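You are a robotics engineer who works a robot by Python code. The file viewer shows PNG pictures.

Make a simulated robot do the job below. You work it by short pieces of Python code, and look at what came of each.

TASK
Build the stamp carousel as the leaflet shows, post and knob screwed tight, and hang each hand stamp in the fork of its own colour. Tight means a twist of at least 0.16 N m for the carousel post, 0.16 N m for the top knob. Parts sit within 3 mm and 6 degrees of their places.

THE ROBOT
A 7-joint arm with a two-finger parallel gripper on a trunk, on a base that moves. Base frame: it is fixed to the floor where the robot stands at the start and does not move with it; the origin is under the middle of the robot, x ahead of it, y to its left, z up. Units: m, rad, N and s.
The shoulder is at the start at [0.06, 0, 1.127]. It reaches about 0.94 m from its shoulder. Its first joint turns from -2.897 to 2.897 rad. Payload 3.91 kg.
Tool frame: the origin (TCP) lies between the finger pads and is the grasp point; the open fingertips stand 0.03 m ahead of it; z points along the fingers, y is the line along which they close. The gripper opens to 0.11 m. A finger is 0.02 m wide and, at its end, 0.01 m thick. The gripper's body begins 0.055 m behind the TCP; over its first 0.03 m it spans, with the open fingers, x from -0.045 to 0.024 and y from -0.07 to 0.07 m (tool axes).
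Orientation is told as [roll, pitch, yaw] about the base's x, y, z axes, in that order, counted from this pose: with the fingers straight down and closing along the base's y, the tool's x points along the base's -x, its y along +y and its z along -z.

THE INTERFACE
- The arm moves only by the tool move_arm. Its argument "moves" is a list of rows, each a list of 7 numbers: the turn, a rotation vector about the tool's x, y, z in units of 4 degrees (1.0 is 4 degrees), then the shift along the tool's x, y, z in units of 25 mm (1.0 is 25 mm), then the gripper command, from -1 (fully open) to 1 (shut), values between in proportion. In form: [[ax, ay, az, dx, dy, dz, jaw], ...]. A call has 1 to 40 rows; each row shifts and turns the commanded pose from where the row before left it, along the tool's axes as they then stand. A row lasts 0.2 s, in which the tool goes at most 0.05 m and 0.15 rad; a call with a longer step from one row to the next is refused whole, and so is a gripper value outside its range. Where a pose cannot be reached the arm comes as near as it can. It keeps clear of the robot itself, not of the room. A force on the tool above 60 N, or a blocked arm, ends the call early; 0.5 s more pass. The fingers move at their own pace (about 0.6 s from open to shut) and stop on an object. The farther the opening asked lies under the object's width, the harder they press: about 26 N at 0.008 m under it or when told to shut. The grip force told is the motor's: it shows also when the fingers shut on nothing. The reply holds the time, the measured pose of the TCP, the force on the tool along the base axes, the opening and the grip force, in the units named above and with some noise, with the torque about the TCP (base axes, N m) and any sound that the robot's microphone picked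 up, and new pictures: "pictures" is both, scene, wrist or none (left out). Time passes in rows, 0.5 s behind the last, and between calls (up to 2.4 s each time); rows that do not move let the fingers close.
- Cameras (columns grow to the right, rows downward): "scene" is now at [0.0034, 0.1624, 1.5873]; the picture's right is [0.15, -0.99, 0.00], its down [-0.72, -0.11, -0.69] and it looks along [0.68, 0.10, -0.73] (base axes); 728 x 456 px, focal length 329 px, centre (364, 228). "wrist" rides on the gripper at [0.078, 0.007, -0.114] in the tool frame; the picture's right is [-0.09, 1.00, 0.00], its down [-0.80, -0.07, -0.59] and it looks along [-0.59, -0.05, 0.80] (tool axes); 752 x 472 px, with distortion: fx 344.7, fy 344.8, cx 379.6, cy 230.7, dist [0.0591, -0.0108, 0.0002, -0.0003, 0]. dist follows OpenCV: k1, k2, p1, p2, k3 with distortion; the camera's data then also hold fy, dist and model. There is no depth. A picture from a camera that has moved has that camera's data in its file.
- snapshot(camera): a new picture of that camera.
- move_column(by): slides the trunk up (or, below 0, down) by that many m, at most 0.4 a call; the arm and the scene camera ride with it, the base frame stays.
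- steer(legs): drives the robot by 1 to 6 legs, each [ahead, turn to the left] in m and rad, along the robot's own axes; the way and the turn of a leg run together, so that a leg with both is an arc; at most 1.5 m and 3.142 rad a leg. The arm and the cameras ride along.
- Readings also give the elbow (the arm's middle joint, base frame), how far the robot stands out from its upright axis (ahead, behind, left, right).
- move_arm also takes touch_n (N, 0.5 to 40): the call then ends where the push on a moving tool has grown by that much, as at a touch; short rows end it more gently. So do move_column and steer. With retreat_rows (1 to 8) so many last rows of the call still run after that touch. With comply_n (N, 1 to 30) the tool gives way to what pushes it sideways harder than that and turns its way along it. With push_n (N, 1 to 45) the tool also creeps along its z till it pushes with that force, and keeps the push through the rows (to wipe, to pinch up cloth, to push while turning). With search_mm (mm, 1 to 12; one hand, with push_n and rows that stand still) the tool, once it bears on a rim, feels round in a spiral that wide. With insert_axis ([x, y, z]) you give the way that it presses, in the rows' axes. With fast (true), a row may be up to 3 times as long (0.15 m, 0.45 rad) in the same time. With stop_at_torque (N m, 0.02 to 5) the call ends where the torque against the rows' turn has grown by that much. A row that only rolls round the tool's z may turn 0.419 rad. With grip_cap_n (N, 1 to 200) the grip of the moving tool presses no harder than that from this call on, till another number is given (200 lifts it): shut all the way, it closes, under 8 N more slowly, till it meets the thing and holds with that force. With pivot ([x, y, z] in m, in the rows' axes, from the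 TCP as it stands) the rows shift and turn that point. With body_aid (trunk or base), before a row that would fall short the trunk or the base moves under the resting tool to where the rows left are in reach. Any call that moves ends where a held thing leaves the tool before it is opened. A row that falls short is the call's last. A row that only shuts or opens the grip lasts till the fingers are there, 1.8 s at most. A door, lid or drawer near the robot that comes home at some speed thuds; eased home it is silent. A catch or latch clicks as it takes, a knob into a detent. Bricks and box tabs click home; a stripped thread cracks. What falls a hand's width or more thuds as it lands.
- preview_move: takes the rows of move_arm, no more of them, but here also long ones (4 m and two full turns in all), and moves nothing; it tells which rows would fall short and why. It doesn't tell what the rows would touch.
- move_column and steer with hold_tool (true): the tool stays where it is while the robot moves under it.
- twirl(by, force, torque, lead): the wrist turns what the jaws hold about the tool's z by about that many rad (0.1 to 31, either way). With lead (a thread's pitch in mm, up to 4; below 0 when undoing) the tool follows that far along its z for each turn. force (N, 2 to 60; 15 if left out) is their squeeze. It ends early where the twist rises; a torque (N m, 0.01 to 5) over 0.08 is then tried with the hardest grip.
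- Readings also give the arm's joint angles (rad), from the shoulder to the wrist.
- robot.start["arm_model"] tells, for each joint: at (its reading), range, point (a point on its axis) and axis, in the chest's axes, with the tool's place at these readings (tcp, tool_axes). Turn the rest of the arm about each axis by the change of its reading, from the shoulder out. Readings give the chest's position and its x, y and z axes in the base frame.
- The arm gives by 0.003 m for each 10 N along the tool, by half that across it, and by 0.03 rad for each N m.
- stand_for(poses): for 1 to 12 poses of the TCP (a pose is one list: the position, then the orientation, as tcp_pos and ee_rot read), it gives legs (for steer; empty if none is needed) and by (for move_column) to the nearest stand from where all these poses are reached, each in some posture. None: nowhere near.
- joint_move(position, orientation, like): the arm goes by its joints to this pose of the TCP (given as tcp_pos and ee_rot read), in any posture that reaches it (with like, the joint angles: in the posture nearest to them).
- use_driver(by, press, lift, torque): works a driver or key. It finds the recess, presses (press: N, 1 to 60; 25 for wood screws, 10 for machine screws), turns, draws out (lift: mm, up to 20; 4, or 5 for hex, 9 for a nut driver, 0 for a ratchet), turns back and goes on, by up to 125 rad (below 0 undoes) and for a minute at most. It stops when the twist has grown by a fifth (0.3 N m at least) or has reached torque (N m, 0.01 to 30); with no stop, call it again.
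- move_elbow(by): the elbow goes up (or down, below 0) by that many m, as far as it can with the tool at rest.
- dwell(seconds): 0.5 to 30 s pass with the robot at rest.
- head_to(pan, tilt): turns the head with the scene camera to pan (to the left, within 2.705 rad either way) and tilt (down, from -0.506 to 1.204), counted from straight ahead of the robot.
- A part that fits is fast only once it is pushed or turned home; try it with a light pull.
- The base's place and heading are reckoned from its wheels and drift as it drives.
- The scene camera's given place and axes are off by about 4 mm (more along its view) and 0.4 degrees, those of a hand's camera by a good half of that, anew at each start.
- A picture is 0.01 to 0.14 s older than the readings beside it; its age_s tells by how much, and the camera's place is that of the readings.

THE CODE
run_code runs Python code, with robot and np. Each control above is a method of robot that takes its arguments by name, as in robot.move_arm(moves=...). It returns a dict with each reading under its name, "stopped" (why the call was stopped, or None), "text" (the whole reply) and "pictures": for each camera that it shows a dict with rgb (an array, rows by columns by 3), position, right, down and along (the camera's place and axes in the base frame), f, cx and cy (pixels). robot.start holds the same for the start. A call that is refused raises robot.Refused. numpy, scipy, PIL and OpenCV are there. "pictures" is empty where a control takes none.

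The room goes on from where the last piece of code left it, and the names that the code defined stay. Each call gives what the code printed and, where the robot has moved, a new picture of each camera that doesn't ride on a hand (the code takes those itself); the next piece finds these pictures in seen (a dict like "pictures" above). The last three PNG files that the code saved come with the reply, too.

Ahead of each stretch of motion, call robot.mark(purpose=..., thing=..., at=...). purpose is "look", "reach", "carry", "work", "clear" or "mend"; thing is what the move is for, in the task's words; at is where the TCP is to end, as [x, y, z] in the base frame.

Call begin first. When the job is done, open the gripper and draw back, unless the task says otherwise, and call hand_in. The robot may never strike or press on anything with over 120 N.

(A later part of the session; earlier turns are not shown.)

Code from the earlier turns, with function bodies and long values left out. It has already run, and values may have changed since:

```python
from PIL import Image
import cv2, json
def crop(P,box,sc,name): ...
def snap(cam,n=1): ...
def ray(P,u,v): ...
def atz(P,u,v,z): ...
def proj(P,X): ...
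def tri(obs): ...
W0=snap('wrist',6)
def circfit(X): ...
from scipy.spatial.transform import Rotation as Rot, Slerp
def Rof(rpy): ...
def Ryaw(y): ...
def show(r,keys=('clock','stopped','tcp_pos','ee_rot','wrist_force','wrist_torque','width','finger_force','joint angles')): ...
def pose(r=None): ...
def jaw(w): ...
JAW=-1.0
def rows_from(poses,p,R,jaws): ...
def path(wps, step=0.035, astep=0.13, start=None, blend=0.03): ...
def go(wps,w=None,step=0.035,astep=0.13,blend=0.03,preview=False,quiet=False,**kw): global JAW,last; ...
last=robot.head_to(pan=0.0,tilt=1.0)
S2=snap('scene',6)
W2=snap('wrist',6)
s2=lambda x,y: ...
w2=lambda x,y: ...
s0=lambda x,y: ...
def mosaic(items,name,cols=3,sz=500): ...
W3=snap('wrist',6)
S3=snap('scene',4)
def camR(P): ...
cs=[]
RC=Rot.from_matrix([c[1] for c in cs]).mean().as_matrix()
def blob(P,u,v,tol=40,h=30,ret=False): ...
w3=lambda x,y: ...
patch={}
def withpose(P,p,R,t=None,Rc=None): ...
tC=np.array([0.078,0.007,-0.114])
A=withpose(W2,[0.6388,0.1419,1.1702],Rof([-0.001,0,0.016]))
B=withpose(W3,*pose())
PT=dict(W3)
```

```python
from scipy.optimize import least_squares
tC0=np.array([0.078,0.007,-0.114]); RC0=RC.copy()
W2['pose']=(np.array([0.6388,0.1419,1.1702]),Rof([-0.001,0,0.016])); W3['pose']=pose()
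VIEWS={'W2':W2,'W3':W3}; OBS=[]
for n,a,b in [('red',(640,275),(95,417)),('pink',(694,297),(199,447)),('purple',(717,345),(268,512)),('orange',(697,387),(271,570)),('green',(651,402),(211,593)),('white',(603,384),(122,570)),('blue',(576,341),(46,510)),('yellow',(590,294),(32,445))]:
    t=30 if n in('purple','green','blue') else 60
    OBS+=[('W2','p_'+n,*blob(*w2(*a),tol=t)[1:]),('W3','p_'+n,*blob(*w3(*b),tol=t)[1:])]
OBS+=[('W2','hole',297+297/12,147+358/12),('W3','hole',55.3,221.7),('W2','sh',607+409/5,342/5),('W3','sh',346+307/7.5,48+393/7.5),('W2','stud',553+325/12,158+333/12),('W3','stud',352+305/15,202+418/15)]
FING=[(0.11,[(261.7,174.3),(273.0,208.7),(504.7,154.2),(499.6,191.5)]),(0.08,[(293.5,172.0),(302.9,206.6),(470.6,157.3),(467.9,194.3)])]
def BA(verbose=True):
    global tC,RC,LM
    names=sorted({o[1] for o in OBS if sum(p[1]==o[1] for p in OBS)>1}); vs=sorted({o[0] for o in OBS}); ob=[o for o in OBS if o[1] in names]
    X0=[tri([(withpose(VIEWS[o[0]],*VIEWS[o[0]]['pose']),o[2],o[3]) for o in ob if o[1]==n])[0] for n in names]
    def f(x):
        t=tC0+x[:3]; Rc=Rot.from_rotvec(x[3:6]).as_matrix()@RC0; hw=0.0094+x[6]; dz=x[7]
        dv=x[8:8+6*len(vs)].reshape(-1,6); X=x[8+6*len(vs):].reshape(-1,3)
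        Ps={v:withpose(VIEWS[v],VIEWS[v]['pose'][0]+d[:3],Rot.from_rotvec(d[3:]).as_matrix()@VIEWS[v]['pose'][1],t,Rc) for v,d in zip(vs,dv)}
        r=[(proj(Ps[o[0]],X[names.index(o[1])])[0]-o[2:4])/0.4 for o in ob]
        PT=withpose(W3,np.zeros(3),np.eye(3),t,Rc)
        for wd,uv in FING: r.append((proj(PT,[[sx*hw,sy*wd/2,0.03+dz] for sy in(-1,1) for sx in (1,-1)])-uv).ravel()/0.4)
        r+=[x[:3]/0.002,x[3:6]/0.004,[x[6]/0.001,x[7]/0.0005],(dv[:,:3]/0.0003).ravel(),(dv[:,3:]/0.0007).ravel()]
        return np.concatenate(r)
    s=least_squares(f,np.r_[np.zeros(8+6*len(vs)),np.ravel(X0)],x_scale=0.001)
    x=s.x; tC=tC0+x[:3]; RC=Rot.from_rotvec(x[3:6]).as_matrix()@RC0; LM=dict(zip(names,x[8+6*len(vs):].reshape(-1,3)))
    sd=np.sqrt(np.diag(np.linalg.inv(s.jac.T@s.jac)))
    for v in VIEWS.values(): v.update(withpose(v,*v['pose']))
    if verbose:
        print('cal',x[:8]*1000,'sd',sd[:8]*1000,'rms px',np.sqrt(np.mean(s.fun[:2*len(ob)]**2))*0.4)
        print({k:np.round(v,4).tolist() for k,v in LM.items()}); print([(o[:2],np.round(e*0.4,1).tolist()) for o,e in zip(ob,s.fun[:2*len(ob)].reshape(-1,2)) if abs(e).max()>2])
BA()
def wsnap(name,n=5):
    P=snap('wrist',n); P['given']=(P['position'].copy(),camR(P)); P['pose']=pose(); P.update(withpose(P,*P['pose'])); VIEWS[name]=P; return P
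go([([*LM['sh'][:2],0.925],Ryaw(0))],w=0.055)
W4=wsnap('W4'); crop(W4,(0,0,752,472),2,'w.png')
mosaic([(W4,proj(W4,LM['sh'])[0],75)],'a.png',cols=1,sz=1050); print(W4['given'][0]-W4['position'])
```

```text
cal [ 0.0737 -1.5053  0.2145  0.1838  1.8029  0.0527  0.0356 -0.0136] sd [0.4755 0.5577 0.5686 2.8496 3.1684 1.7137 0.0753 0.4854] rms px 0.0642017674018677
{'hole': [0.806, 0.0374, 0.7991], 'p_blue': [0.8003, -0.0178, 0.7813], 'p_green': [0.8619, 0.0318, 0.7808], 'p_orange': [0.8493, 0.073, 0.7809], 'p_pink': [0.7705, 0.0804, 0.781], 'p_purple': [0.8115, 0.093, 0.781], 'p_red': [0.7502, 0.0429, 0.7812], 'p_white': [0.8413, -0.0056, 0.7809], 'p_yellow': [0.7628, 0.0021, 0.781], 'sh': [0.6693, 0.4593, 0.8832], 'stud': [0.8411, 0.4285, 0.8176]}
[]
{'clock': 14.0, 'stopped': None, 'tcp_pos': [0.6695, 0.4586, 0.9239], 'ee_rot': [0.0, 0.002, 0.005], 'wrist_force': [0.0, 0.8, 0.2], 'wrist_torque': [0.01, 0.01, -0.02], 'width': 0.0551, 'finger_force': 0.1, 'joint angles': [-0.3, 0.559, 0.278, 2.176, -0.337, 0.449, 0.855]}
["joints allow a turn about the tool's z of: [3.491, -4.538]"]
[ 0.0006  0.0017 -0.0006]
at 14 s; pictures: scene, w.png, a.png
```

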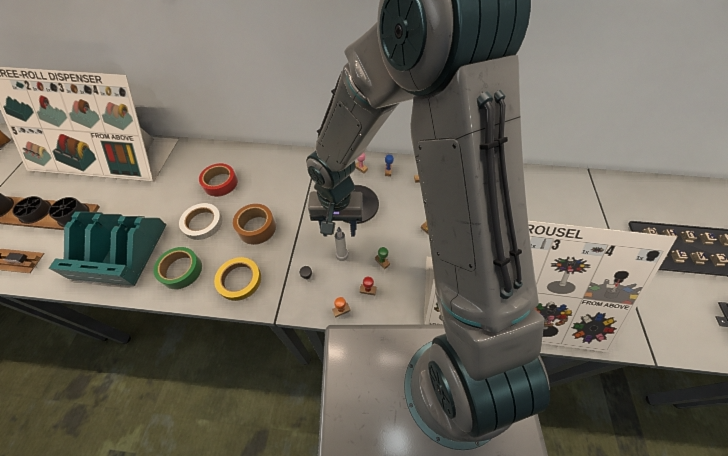

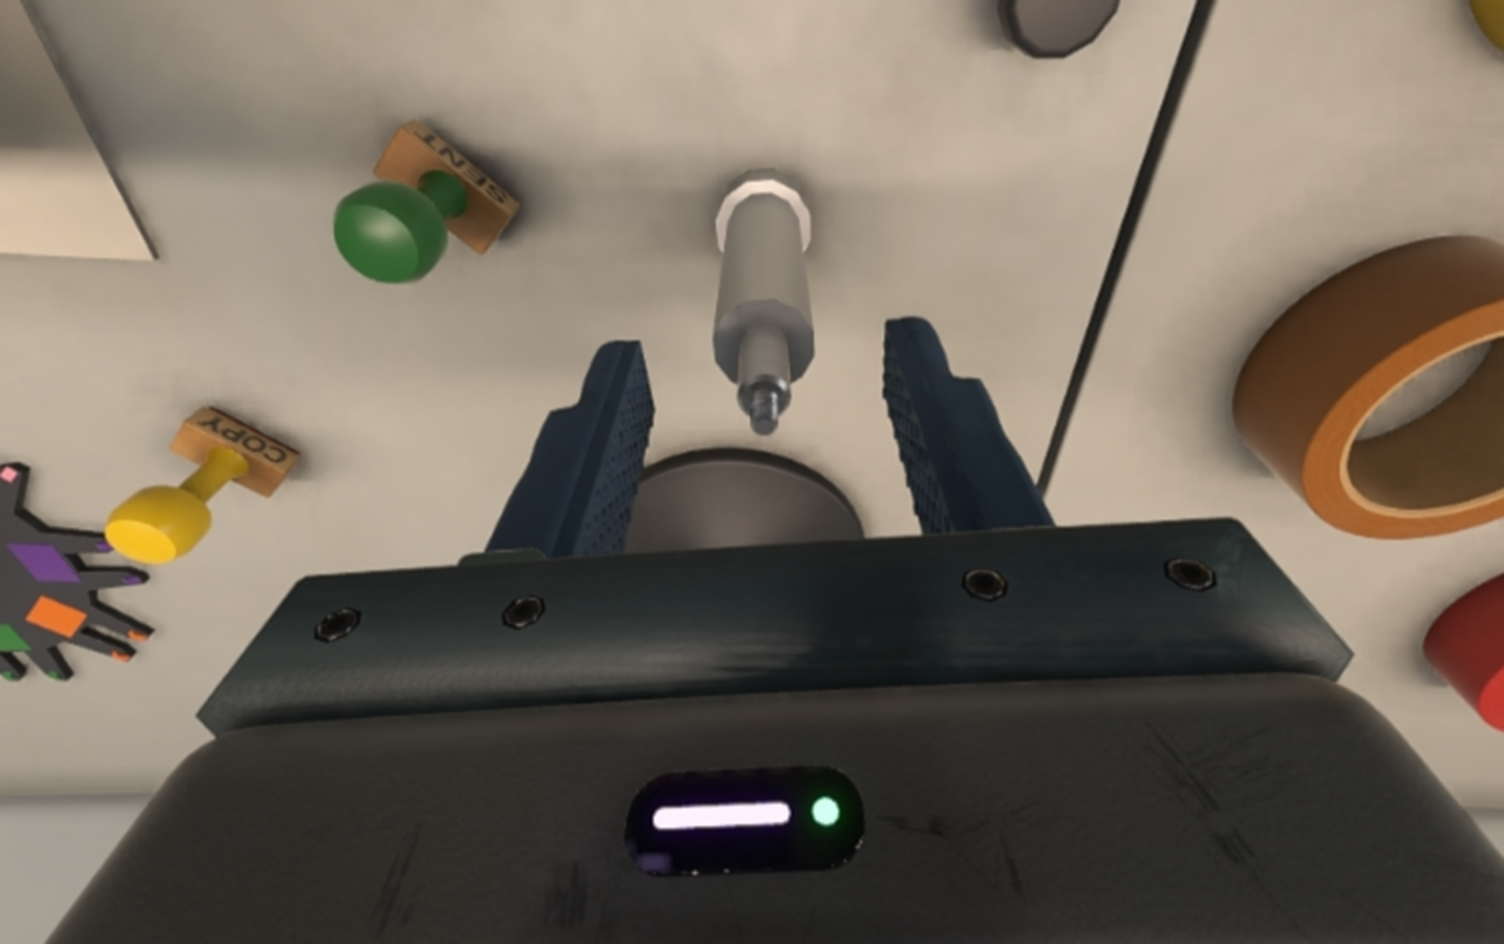

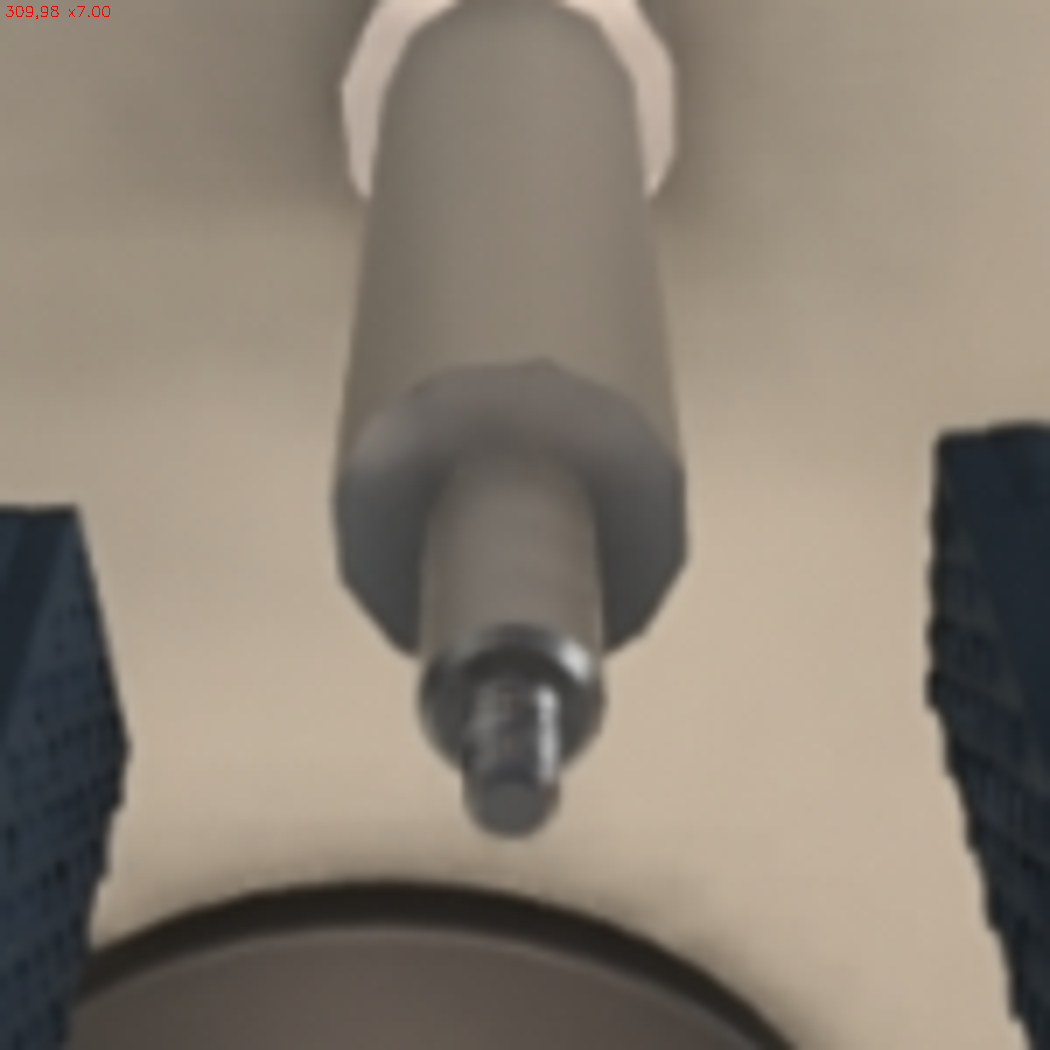

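```python
OBS+=[('W4','sh',309+511/7,98+522/7),('W4','tip',309+511/7,98+803/7),('W3','tip',346+311/7.5,48+519/7.5),('W4','p_purple',*blob(W4,22,281,30)[1:]),('W4','p_orange',*blob(W4,28,308,60)[1:])]
BA()
def circ(c,r,n=48,R=np.eye(3)): a=np.linspace(0,2*np.pi,n); return np.array(c)+np.c_[r*np.cos(a),r*np.sin(a),0*a]@R.T
def overlay(items,name,cols=2,sz=800):
    ims=[]
    for P,c,h,curves in items:
        u,v=proj(P,c)[0] if len(c)==3 else c
        u0,v0=int(round(u-h)),int(round(v-h)); sc=sz/(2*h)
        im=np.array(Image.fromarray(P['rgb']).crop((u0,v0,u0+2*h,v0+2*h)).resize((sz,sz),Image.BICUBIC))
        for C in curves:
            for q in (proj(P,C)-[u0,v0])*sc: cv2.circle(im,(int(q[0]),int(q[1])),1,(0,255,255),-1)
        cv2.putText(im,f'{u0},{v0} x{sc:.3f}',(4,16),0,0.5,(255,0,0),1); ims.append(im)
    while len(ims)%cols: ims.append(np.zeros_like(ims[0]))
    Image.fromarray(np.vstack([np.hstack(ims[i:i+cols]) for i in range(0,len(ims),cols)])).save(name)
x,y=atz(W4,309+511/7,98+522/7,LM['sh'][2])[:2]; print(x,y,atz(W4,309+511/7,98+803/7,LM['tip'][2]))
print('leaflet foot',tri([w3(405,215),(W4,157/2,260/2)]))
ZT=0.775
cv=[circ([x,y,z],r) for z,r in [(ZT,0.017),(ZT+0.01,0.017),(0.883,0.013),(0.909,0.006),(0.921,0.003)]]
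bx,by=LM['stud'][:2]; cb=[circ([bx,by,z],r,80) for z,r in [(ZT,0.07),(ZT+0.006,0.07),(0.8176,0.004),(0.805,0.018)]]
overlay([(W4,[x,y,0.85],75,cv),(W2,[x,y,0.85],60,cv),(W3,[bx,by,0.79],60,cb),(W2,[bx,by,0.79],60,cb)],'a.png')
```

```text
cal [ 0.173  -0.9777  0.3005  2.9483  1.0115  1.2115  0.0379 -0.0189] sd [0.3621 0.4391 0.5493 2.2243 2.3679 1.5179 0.0747 0.4853] rms px 0.09718173940777587
{'hole': [0.806, 0.0364, 0.8002], 'p_blue': [0.8001, -0.0187, 0.7825], 'p_green': [0.8618, 0.0307, 0.7819], 'p_orange': [0.8493, 0.0719, 0.7817], 'p_pink': [0.7705, 0.0793, 0.7819], 'p_purple': [0.8119, 0.0918, 0.7815], 'p_red': [0.7502, 0.042, 0.7822], 'p_white': [0.8412, -0.0066, 0.7822], 'p_yellow': [0.7627, 0.0011, 0.7822], 'sh': [0.6698, 0.4586, 0.8821], 'stud': [0.8418, 0.4275, 0.8168], 'tip': [0.6718, 0.4584, 0.9153]}
[]
0.6697831400337596 0.45835073015560723 [0.6718 0.4581 0.9153]
leaflet foot (array([0.6698, 0.231 , 0.778 ]), [array([0.2, 0.3]), array([-0.4, -0.4])])
at 14 s; pictures: a.png
```

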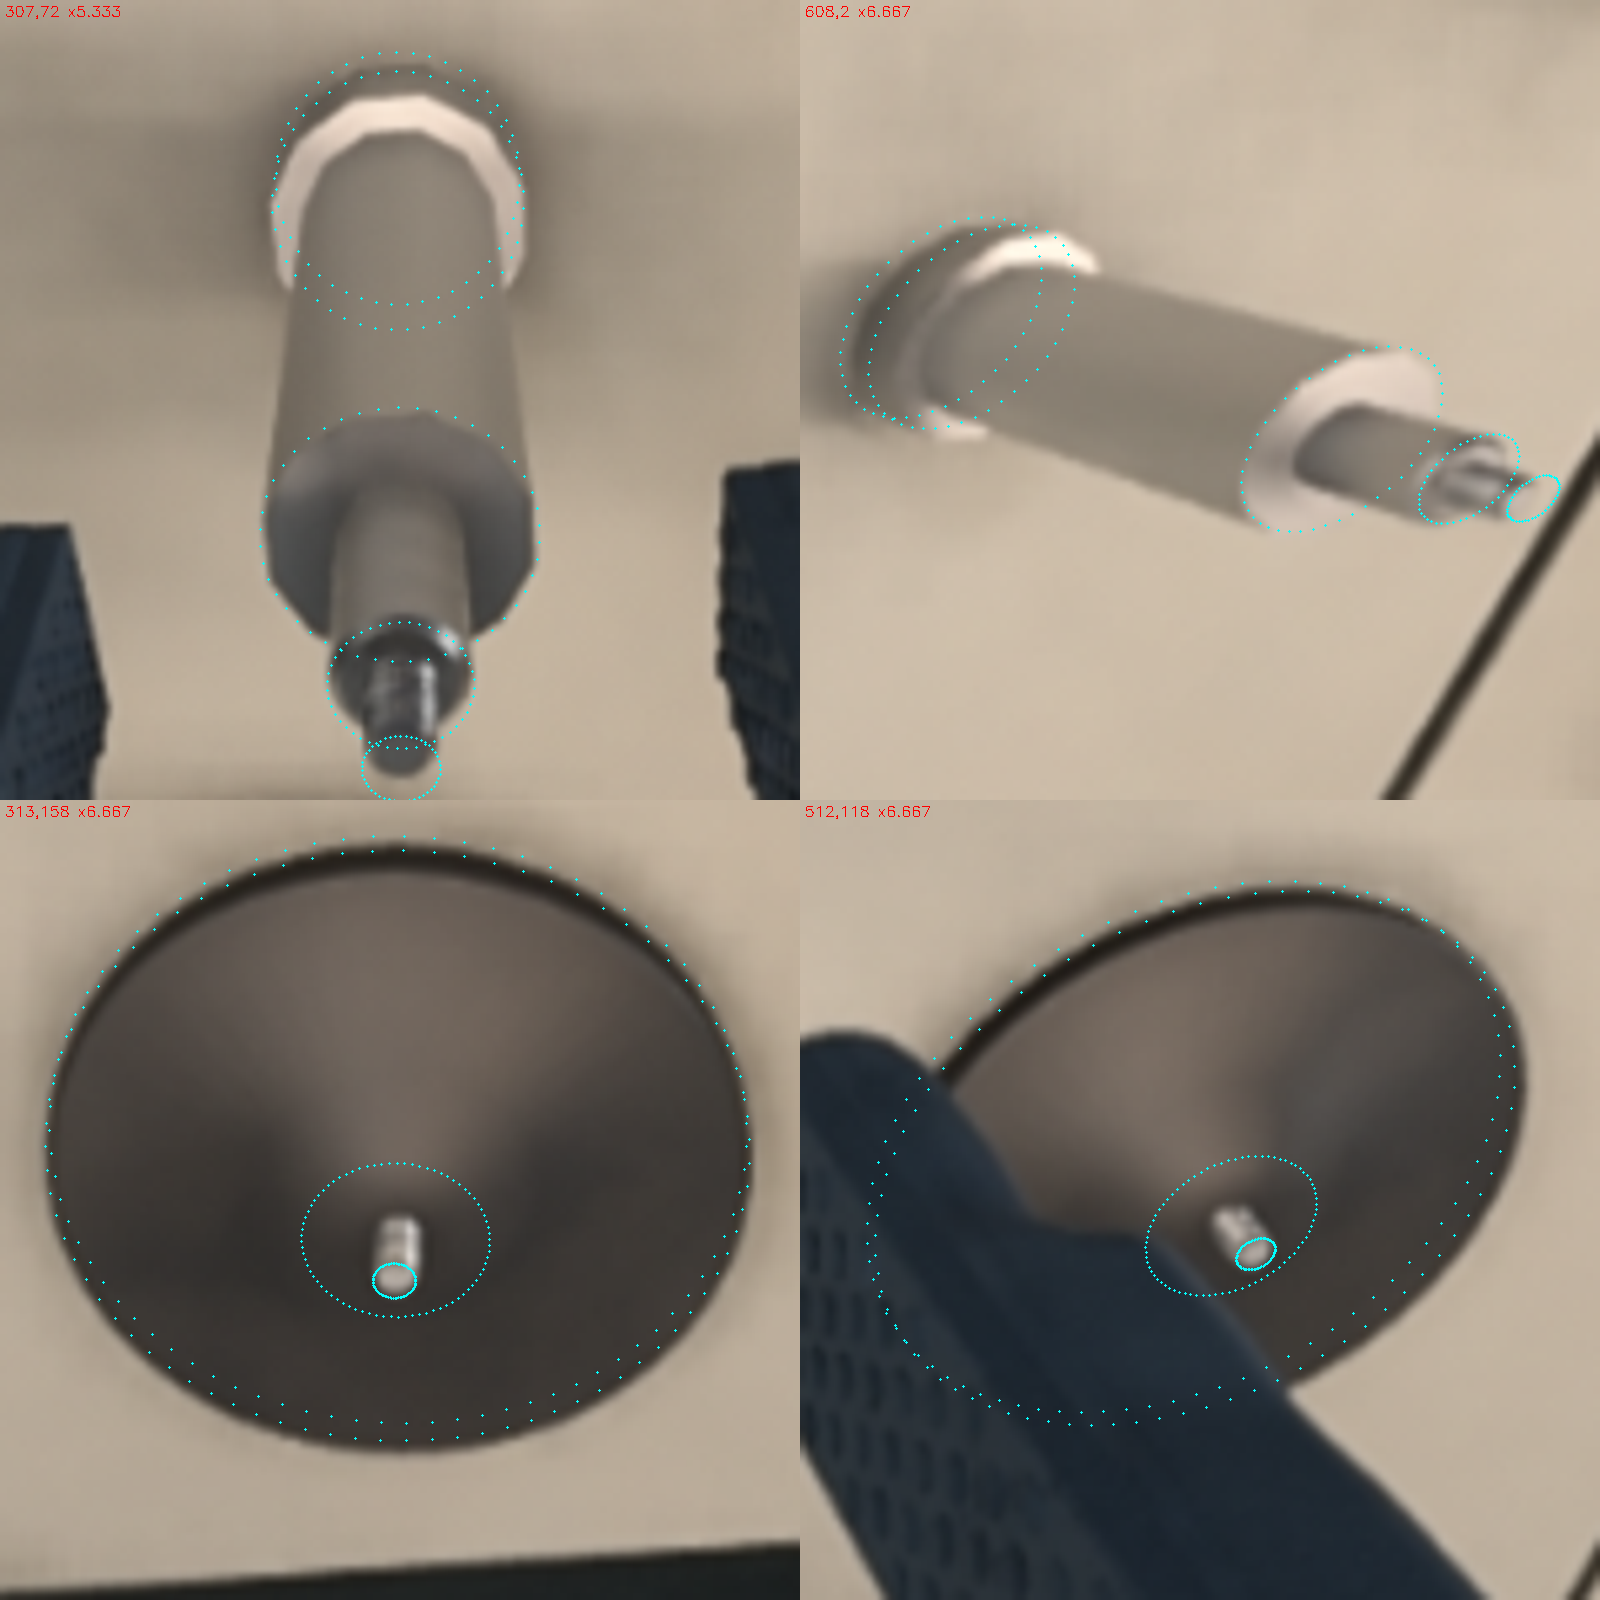

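```python
OBS=[o for o in OBS if o[1]!='tip']; ZT=0.778
def grip(w,**kw):
    global last,JAW
    JAW=jaw(w); last=robot.move_arm(moves=[[0,0,0,0,0,0,JAW]],**kw); show(last); return last
go([([0.6697,0.4584,0.875],Ryaw(0))],w=0.04,step=0.025)
grip(0)
W5=wsnap('W5')
robot.mark(purpose='carry',thing='carousel post',at=[0.842,0.4275,0.91])
go([([0.675,0.4575,0.965],Ryaw(0)),([0.8418,0.4275,0.985],Ryaw(0))],step=0.035,blend=0.04)
W6=wsnap('W6'); crop(W6,(0,0,752,472),2,'w.png')
def postc(P):
    p,R=P['pose']; return [circ(p+R[:,2]*(0.875-z),r) for z,r in [(ZT,0.017),(0.882,0.013),(0.907,0.006),(0.919,0.003)]]
cb=[circ([bx,by,z],r,80) for z,r in [(ZT,0.07),(ZT+0.008,0.07),(0.817,0.004)]]
overlay([(W5,(380,190),90,postc(W5)),(W6,(380,190),90,postc(W6)),(W6,(380,110),50,postc(W6)+cb),(W6,(380,100),100,postc(W6)+cb)],'a.png')
```

```text
{'clock': 15.0, 'stopped': None, 'tcp_pos': [0.6699, 0.4609, 0.8758], 'ee_rot': [0.0, -0.004, -0.002], 'wrist_force': [-0.2, -0.7, 0.5], 'wrist_torque': [0.05, -0.02, 0.0], 'width': 0.0396, 'finger_force': 0.0, 'joint angles': [-0.377, 0.674, 0.188, 2.171, -0.384, 0.325, 0.911]}
["joints allow a turn about the tool's z of: [3.491, -4.712]"]
{'clock': 15.6, 'stopped': None, 'tcp_pos': [0.6707, 0.4588, 0.8756], 'ee_rot': [0.002, -0.006, -0.002], 'wrist_force': [0.0, 0.4, 0.5], 'wrist_torque': [0.0, 0.0, 0.01], 'width': 0.0255, 'finger_force': 26.0, 'joint angles': [-0.374, 0.674, 0.19, 2.171, -0.382, 0.323, 0.908]}
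{'clock': 18.0, 'stopped': None, 'tcp_pos': [0.842, 0.428, 0.9851], 'ee_rot': [-0.001, 0.003, -0.004], 'wrist_force': [-0.1, -0.1, -1.7], 'wrist_torque': [-0.01, -0.03, -0.01], 'width': 0.0255, 'finger_force': 26.0, 'joint angles': [-0.089, 0.698, 0.333, 1.644, -0.283, 0.852, 0.557]}
["joints allow a turn about the tool's z of: [3.491, -4.189]"]
at 18 s; pictures: scene, w.png, a.png
```

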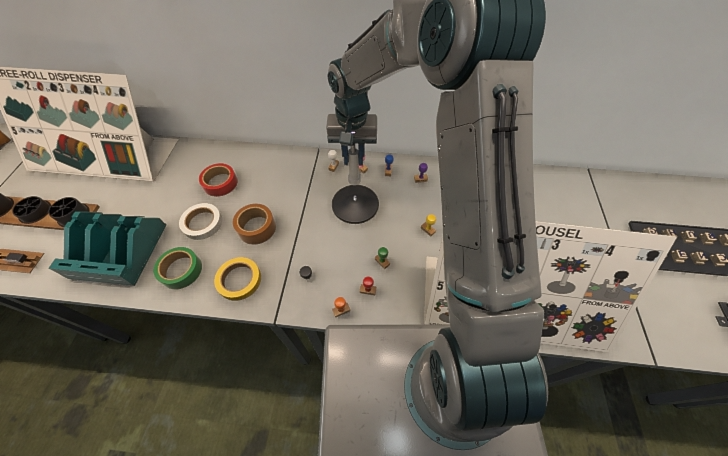

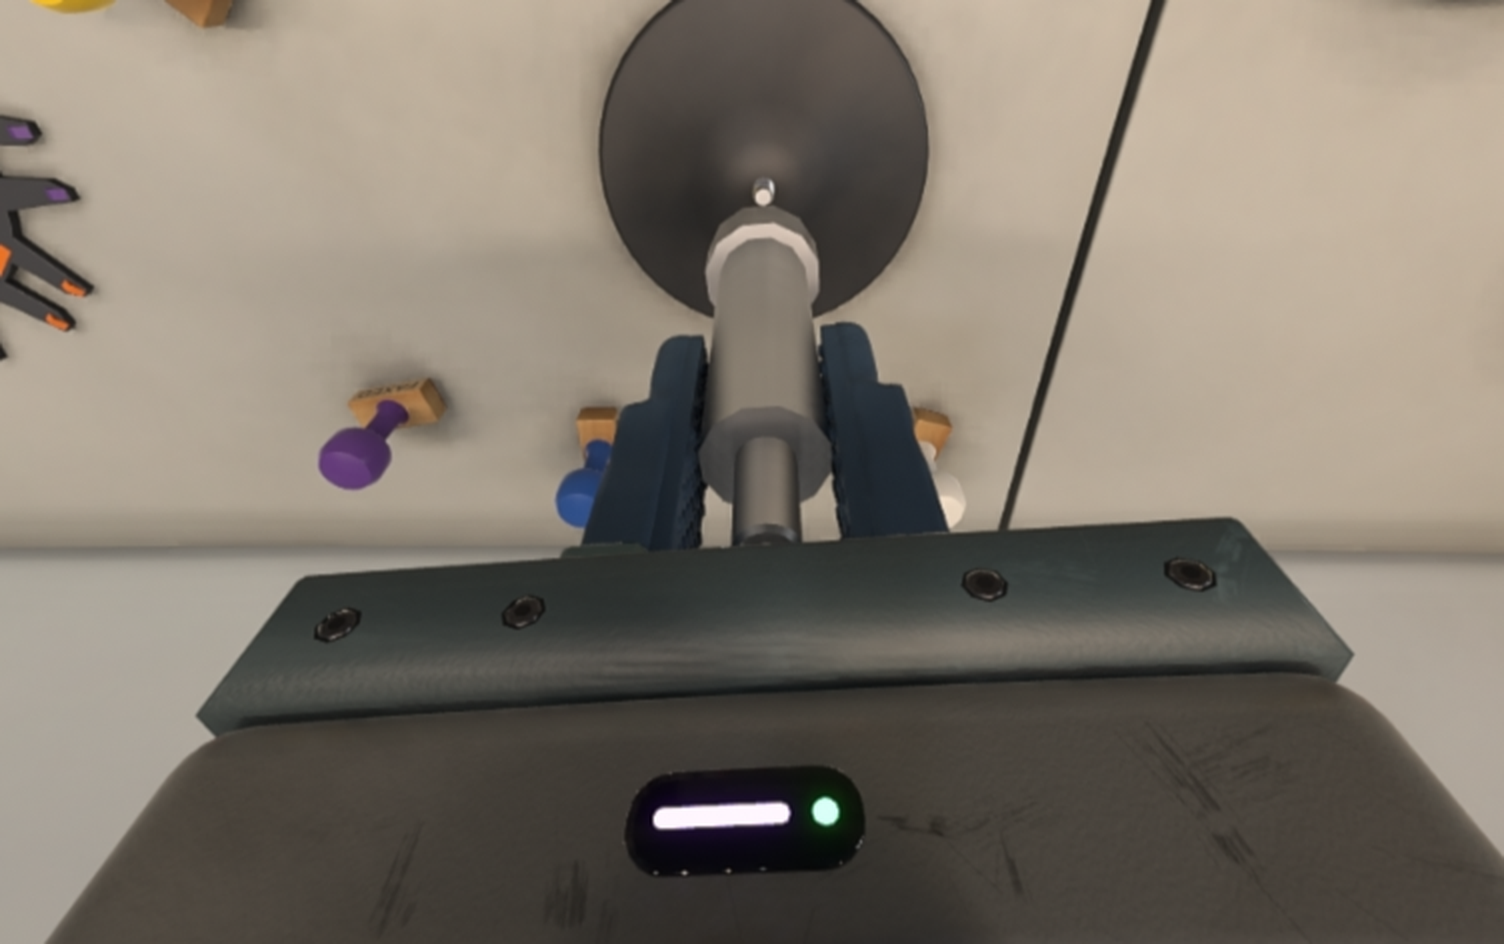

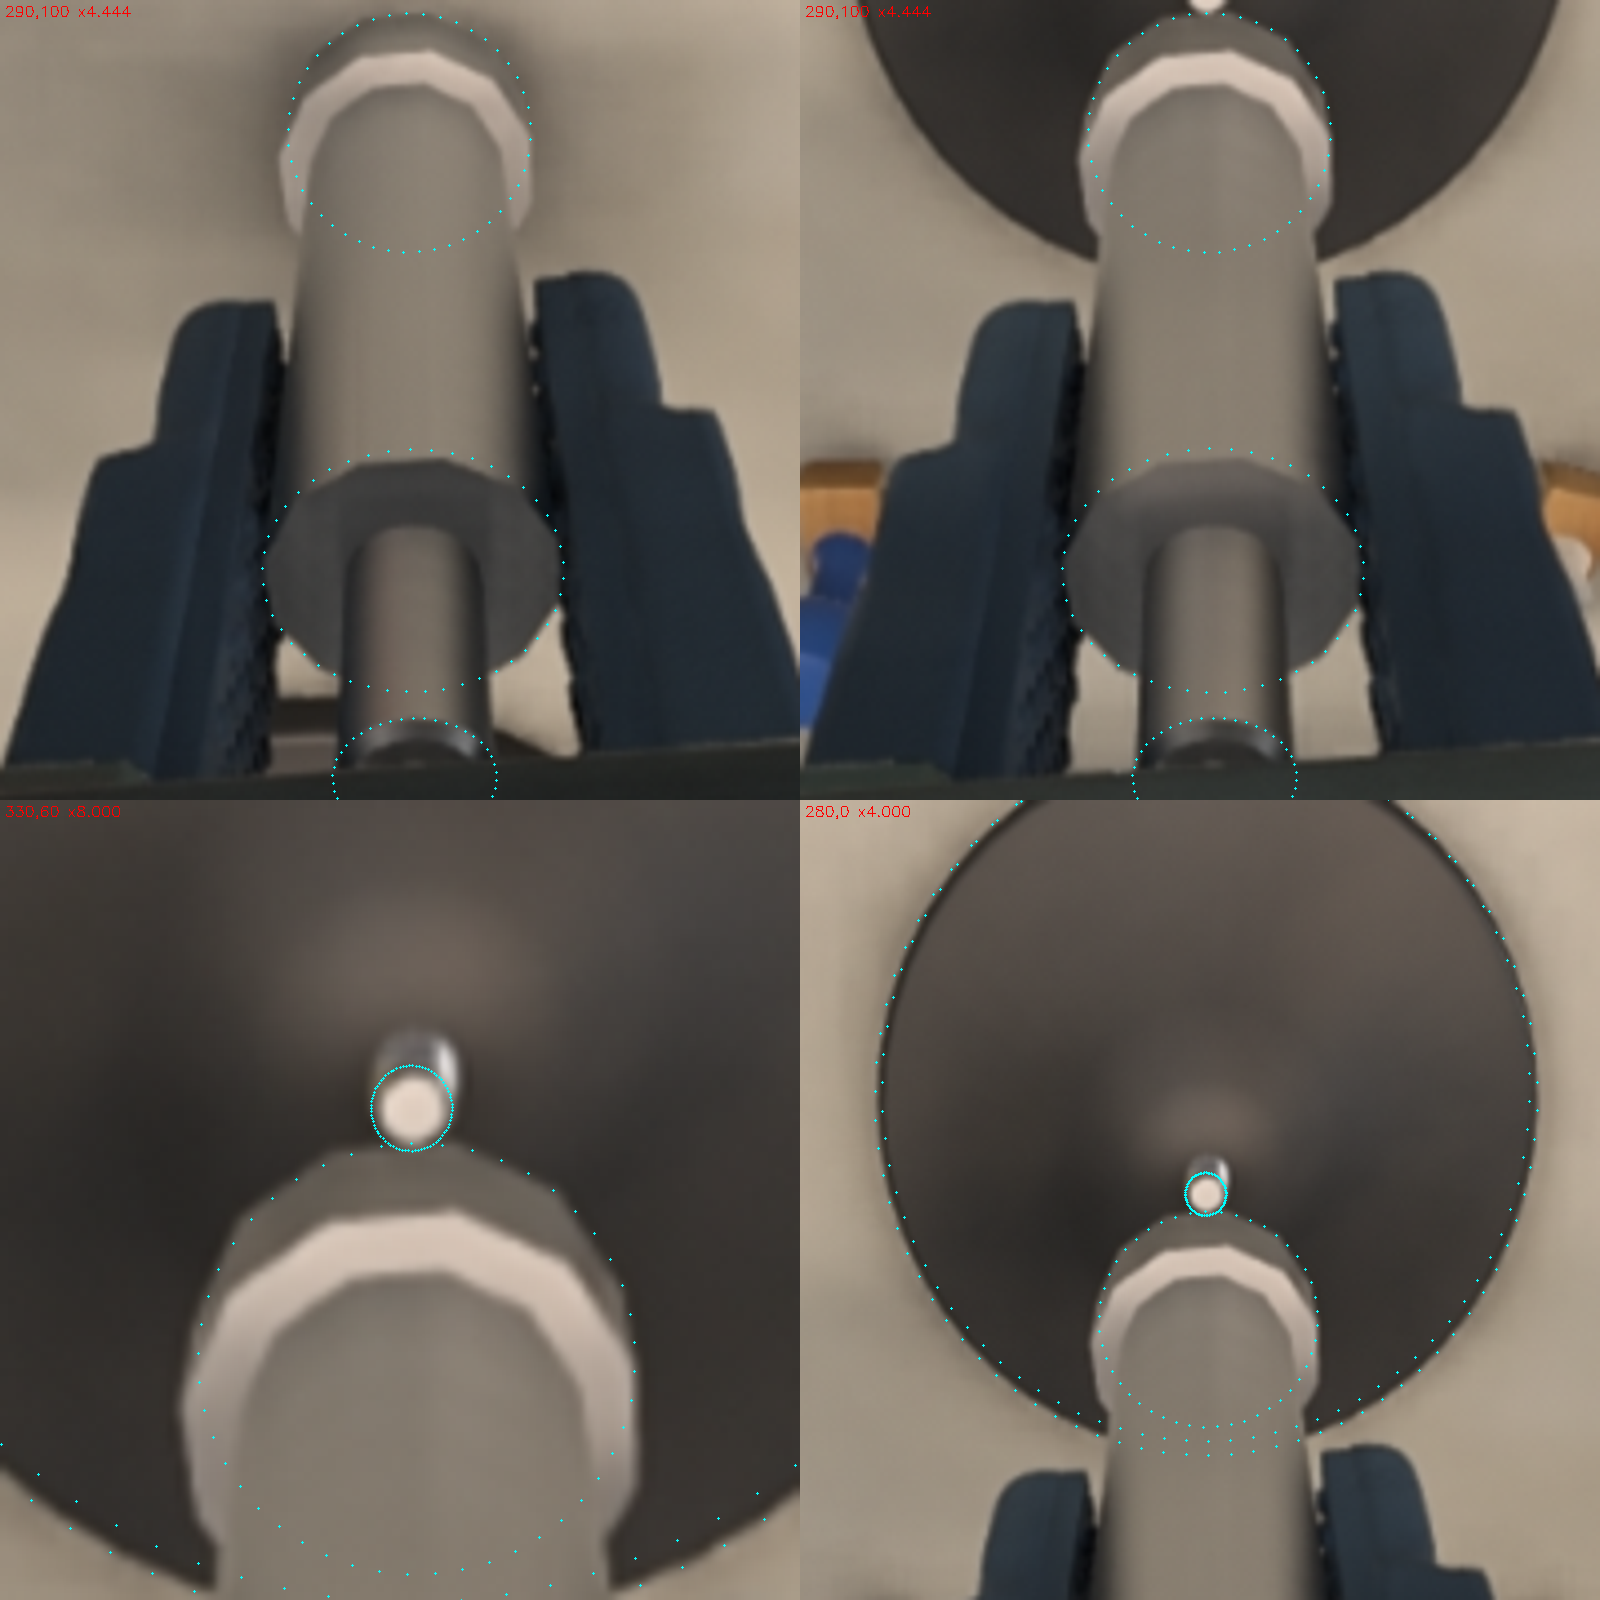

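```python
OBS+=[('W6','stud',330+413/8,60+310/8)]
c=atz(W6,330+413/8,60+310/8,0.817); print(c); CX,CY=0.8419,0.4277
go([([CX,CY,0.924],Ryaw(0))],step=0.025)
go([([CX,CY,0.896],Ryaw(0))],step=0.0025,touch_n=4)
print(last['text'])
W7=wsnap('W7');overlay([(W7,(380,150),120,postc(W7)+cb)],'a.png',cols=1)
```

```text
[0.842  0.4276 0.817 ]
{'clock': 19.1, 'stopped': None, 'tcp_pos': [0.8415, 0.4267, 0.9233], 'ee_rot': [-0.002, 0.004, 0.005], 'wrist_force': [0.7, -0.3, -1.5], 'wrist_torque': [-0.01, -0.02, -0.03], 'width': 0.0255, 'finger_force': 25.8, 'joint angles': [-0.098, 0.803, 0.318, 1.662, -0.34, 0.737, 0.59]}
["joints allow a turn about the tool's z of: [3.491, -4.189]"]
{'clock': 21.4, 'stopped': "stopped in row 9: the force on the tool changed by as much as was asked; the commanded pose now lies on the row's line, as far along as the tool got", 'tcp_pos': [0.8419, 0.4277, 0.9072], 'ee_rot': [0.002, -0.004, 0.005], 'wrist_force': [-1.3, -0.2, -3.6], 'wrist_torque': [0.05, 0.02, 0.01], 'width': 0.0255, 'finger_force': 25.8, 'joint angles': [-0.11, 0.829, 0.302, 1.667, -0.351, 0.695, 0.6]}
["joints allow a turn about the tool's z of: [3.491, -4.189]", "stopped in row 9: the force on the tool changed by as much as was asked; the commanded pose now lies on the row's line, as far along as the tool got"]
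clock: 21.4
tcp_pos: [0.8419, 0.4277, 0.9072]
ee_rot: [0.002, -0.004, 0.005]
wrist_force: [-1.3, -0.2, -3.6]
wrist_torque: [0.05, 0.02, 0.01]
width: 0.0255
finger_force: 25.8
joint angles: [-0.11, 0.829, 0.302, 1.667, -0.351, 0.695, 0.6]
elbow: [0.6241, 0.2937, 1.3565]
joints allow a turn about the tool's z of: [3.491, -4.189]
trunk travel left (down, up): [-0.572, 0.038]
robot x, y, heading: [0.2621, 0.2449, 0.018]
stands out: [0.639, 0.256, 0.258, 0.258]
chest position: [0.265, 0.2442, 1.1262]
chest axes: [[0.9999, 0.0159, -0.0002], [-0.0159, 0.9999, -0.0001], [0.0002, 0.0001, 1.0]]
head pan, tilt: [0.002, 1.0]
stopped in row 9: the force on the tool changed by as much as was asked; the commanded pose now lies on the row's line, as far along as the tool got
at 21 s; pictures: scene, a.png
```

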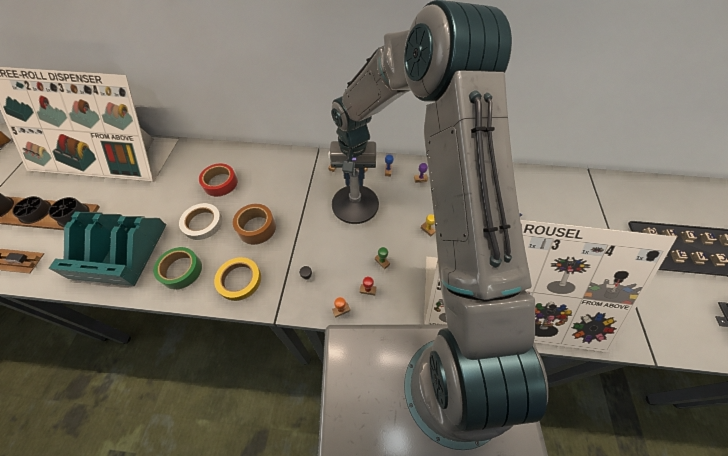

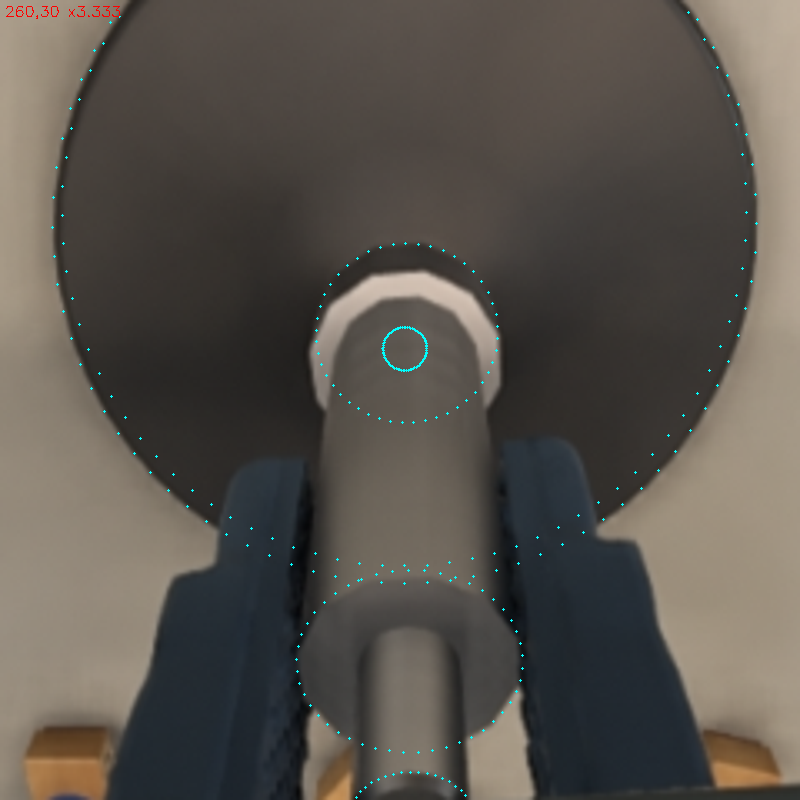

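```python
robot.mark(purpose='work',thing='carousel post',at=[CX,CY,0.902])
last=robot.twirl(by=6.283,force=20,torque=0.24,lead=1.25); print(last['text'])
W8=wsnap('W8');overlay([(W7,(380,150),130,postc(W7)+cb),(W8,(380,150),130,postc(W8)+cb)],'a.png',cols=2)
```

```text
clock: 34.0
tcp_pos: [0.84, 0.429, 0.9062]
ee_rot: [-0.002, -0.001, 3.134]
wrist_force: [-0.3, 0.1, 0.5]
mean force: [0.02, -0.33, 0.21]
wrist_torque: [-0.02, -0.02, 0.01]
width: 0.0407
finger_force: 0.1
joint angles: [-0.761, 0.918, -0.634, 1.667, 0.712, 0.803, 2.965]
elbow: [0.571, 0.4531, 1.3328]
trunk travel left (down, up): [-0.572, 0.038]
robot x, y, heading: [0.2621, 0.2449, 0.018]
stands out: [0.682, 0.256, 0.279, 0.258]
chest position: [0.2648, 0.2447, 1.1263]
chest axes: [[0.9999, 0.0161, 0.0], [-0.0161, 0.9999, -0.0005], [0.0, 0.0005, 1.0]]
head pan, tilt: [0.002, 1.0]
fingers rolled: 6.283
strokes: 3
at 34 s; pictures: scene, a.png
```

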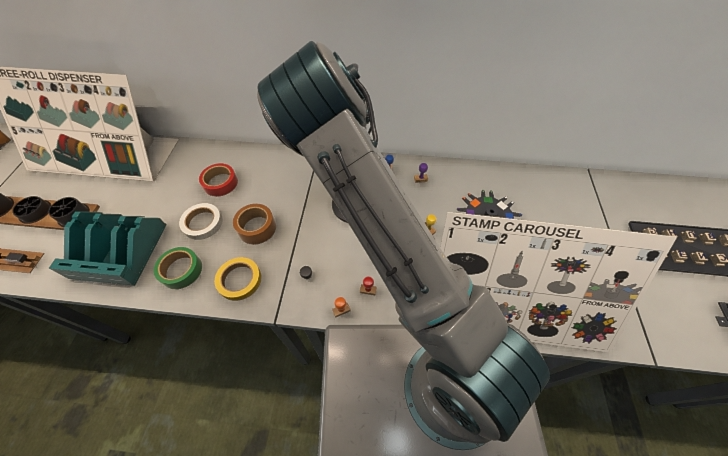

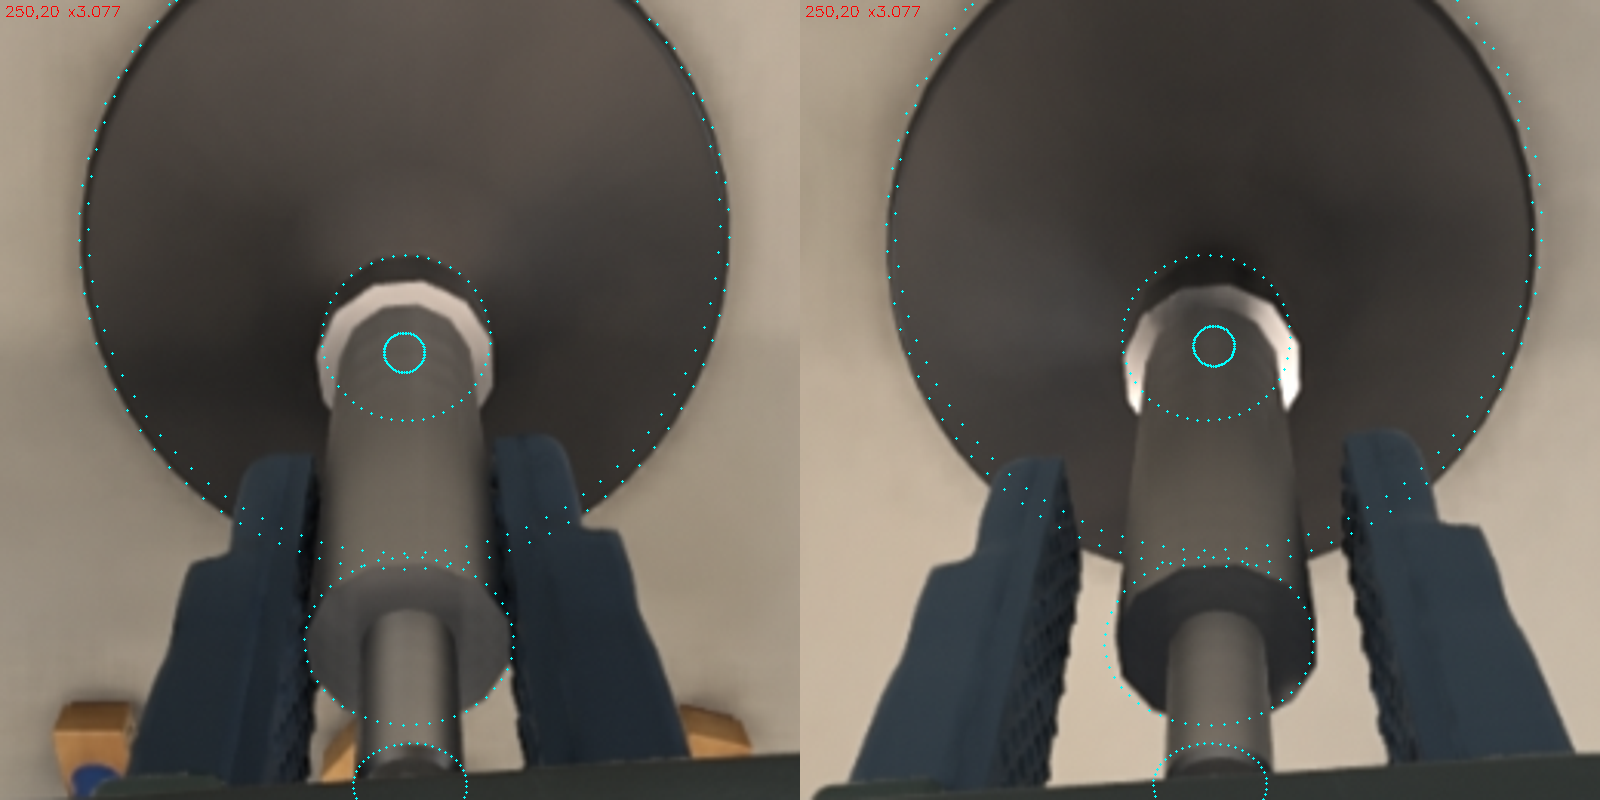

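```python
last=robot.twirl(by=31,force=20,torque=0.24,lead=1.25); print(last['text'])
W9=wsnap('W9');overlay([(W8,(380,150),130,postc(W8)+cb),(W9,(380,150),130,postc(W9)+cb)],'a.png',cols=2); crop(W9,(0,0,752,472),2,'w.png')
```

```text
clock: 80.2
tcp_pos: [0.8412, 0.4303, 0.8985]
ee_rot: [0.0, 0.009, -2.095]
wrist_force: [0.3, 0.6, -0.3]
mean force: [0.05, 0.08, -0.21]
wrist_torque: [0.0, -0.01, -0.01]
width: 0.0409
finger_force: 0.0
joint angles: [-0.653, 0.878, -0.471, 1.669, 0.565, 0.728, 2.009]
elbow: [0.5796, 0.4244, 1.3456]
trunk travel left (down, up): [-0.572, 0.038]
robot x, y, heading: [0.2621, 0.2449, 0.018]
stands out: [0.648, 0.256, 0.264, 0.258]
chest position: [0.2649, 0.2444, 1.1263]
chest axes: [[0.9999, 0.016, -0.0001], [-0.016, 0.9999, -0.0003], [0.0001, 0.0003, 1.0]]
head pan, tilt: [0.002, 1.0]
fingers rolled: 18.221
strokes: 8
stopped: the twist at the wrist rose to the torque asked for
at 80 s; pictures: scene, a.png, w.png
```

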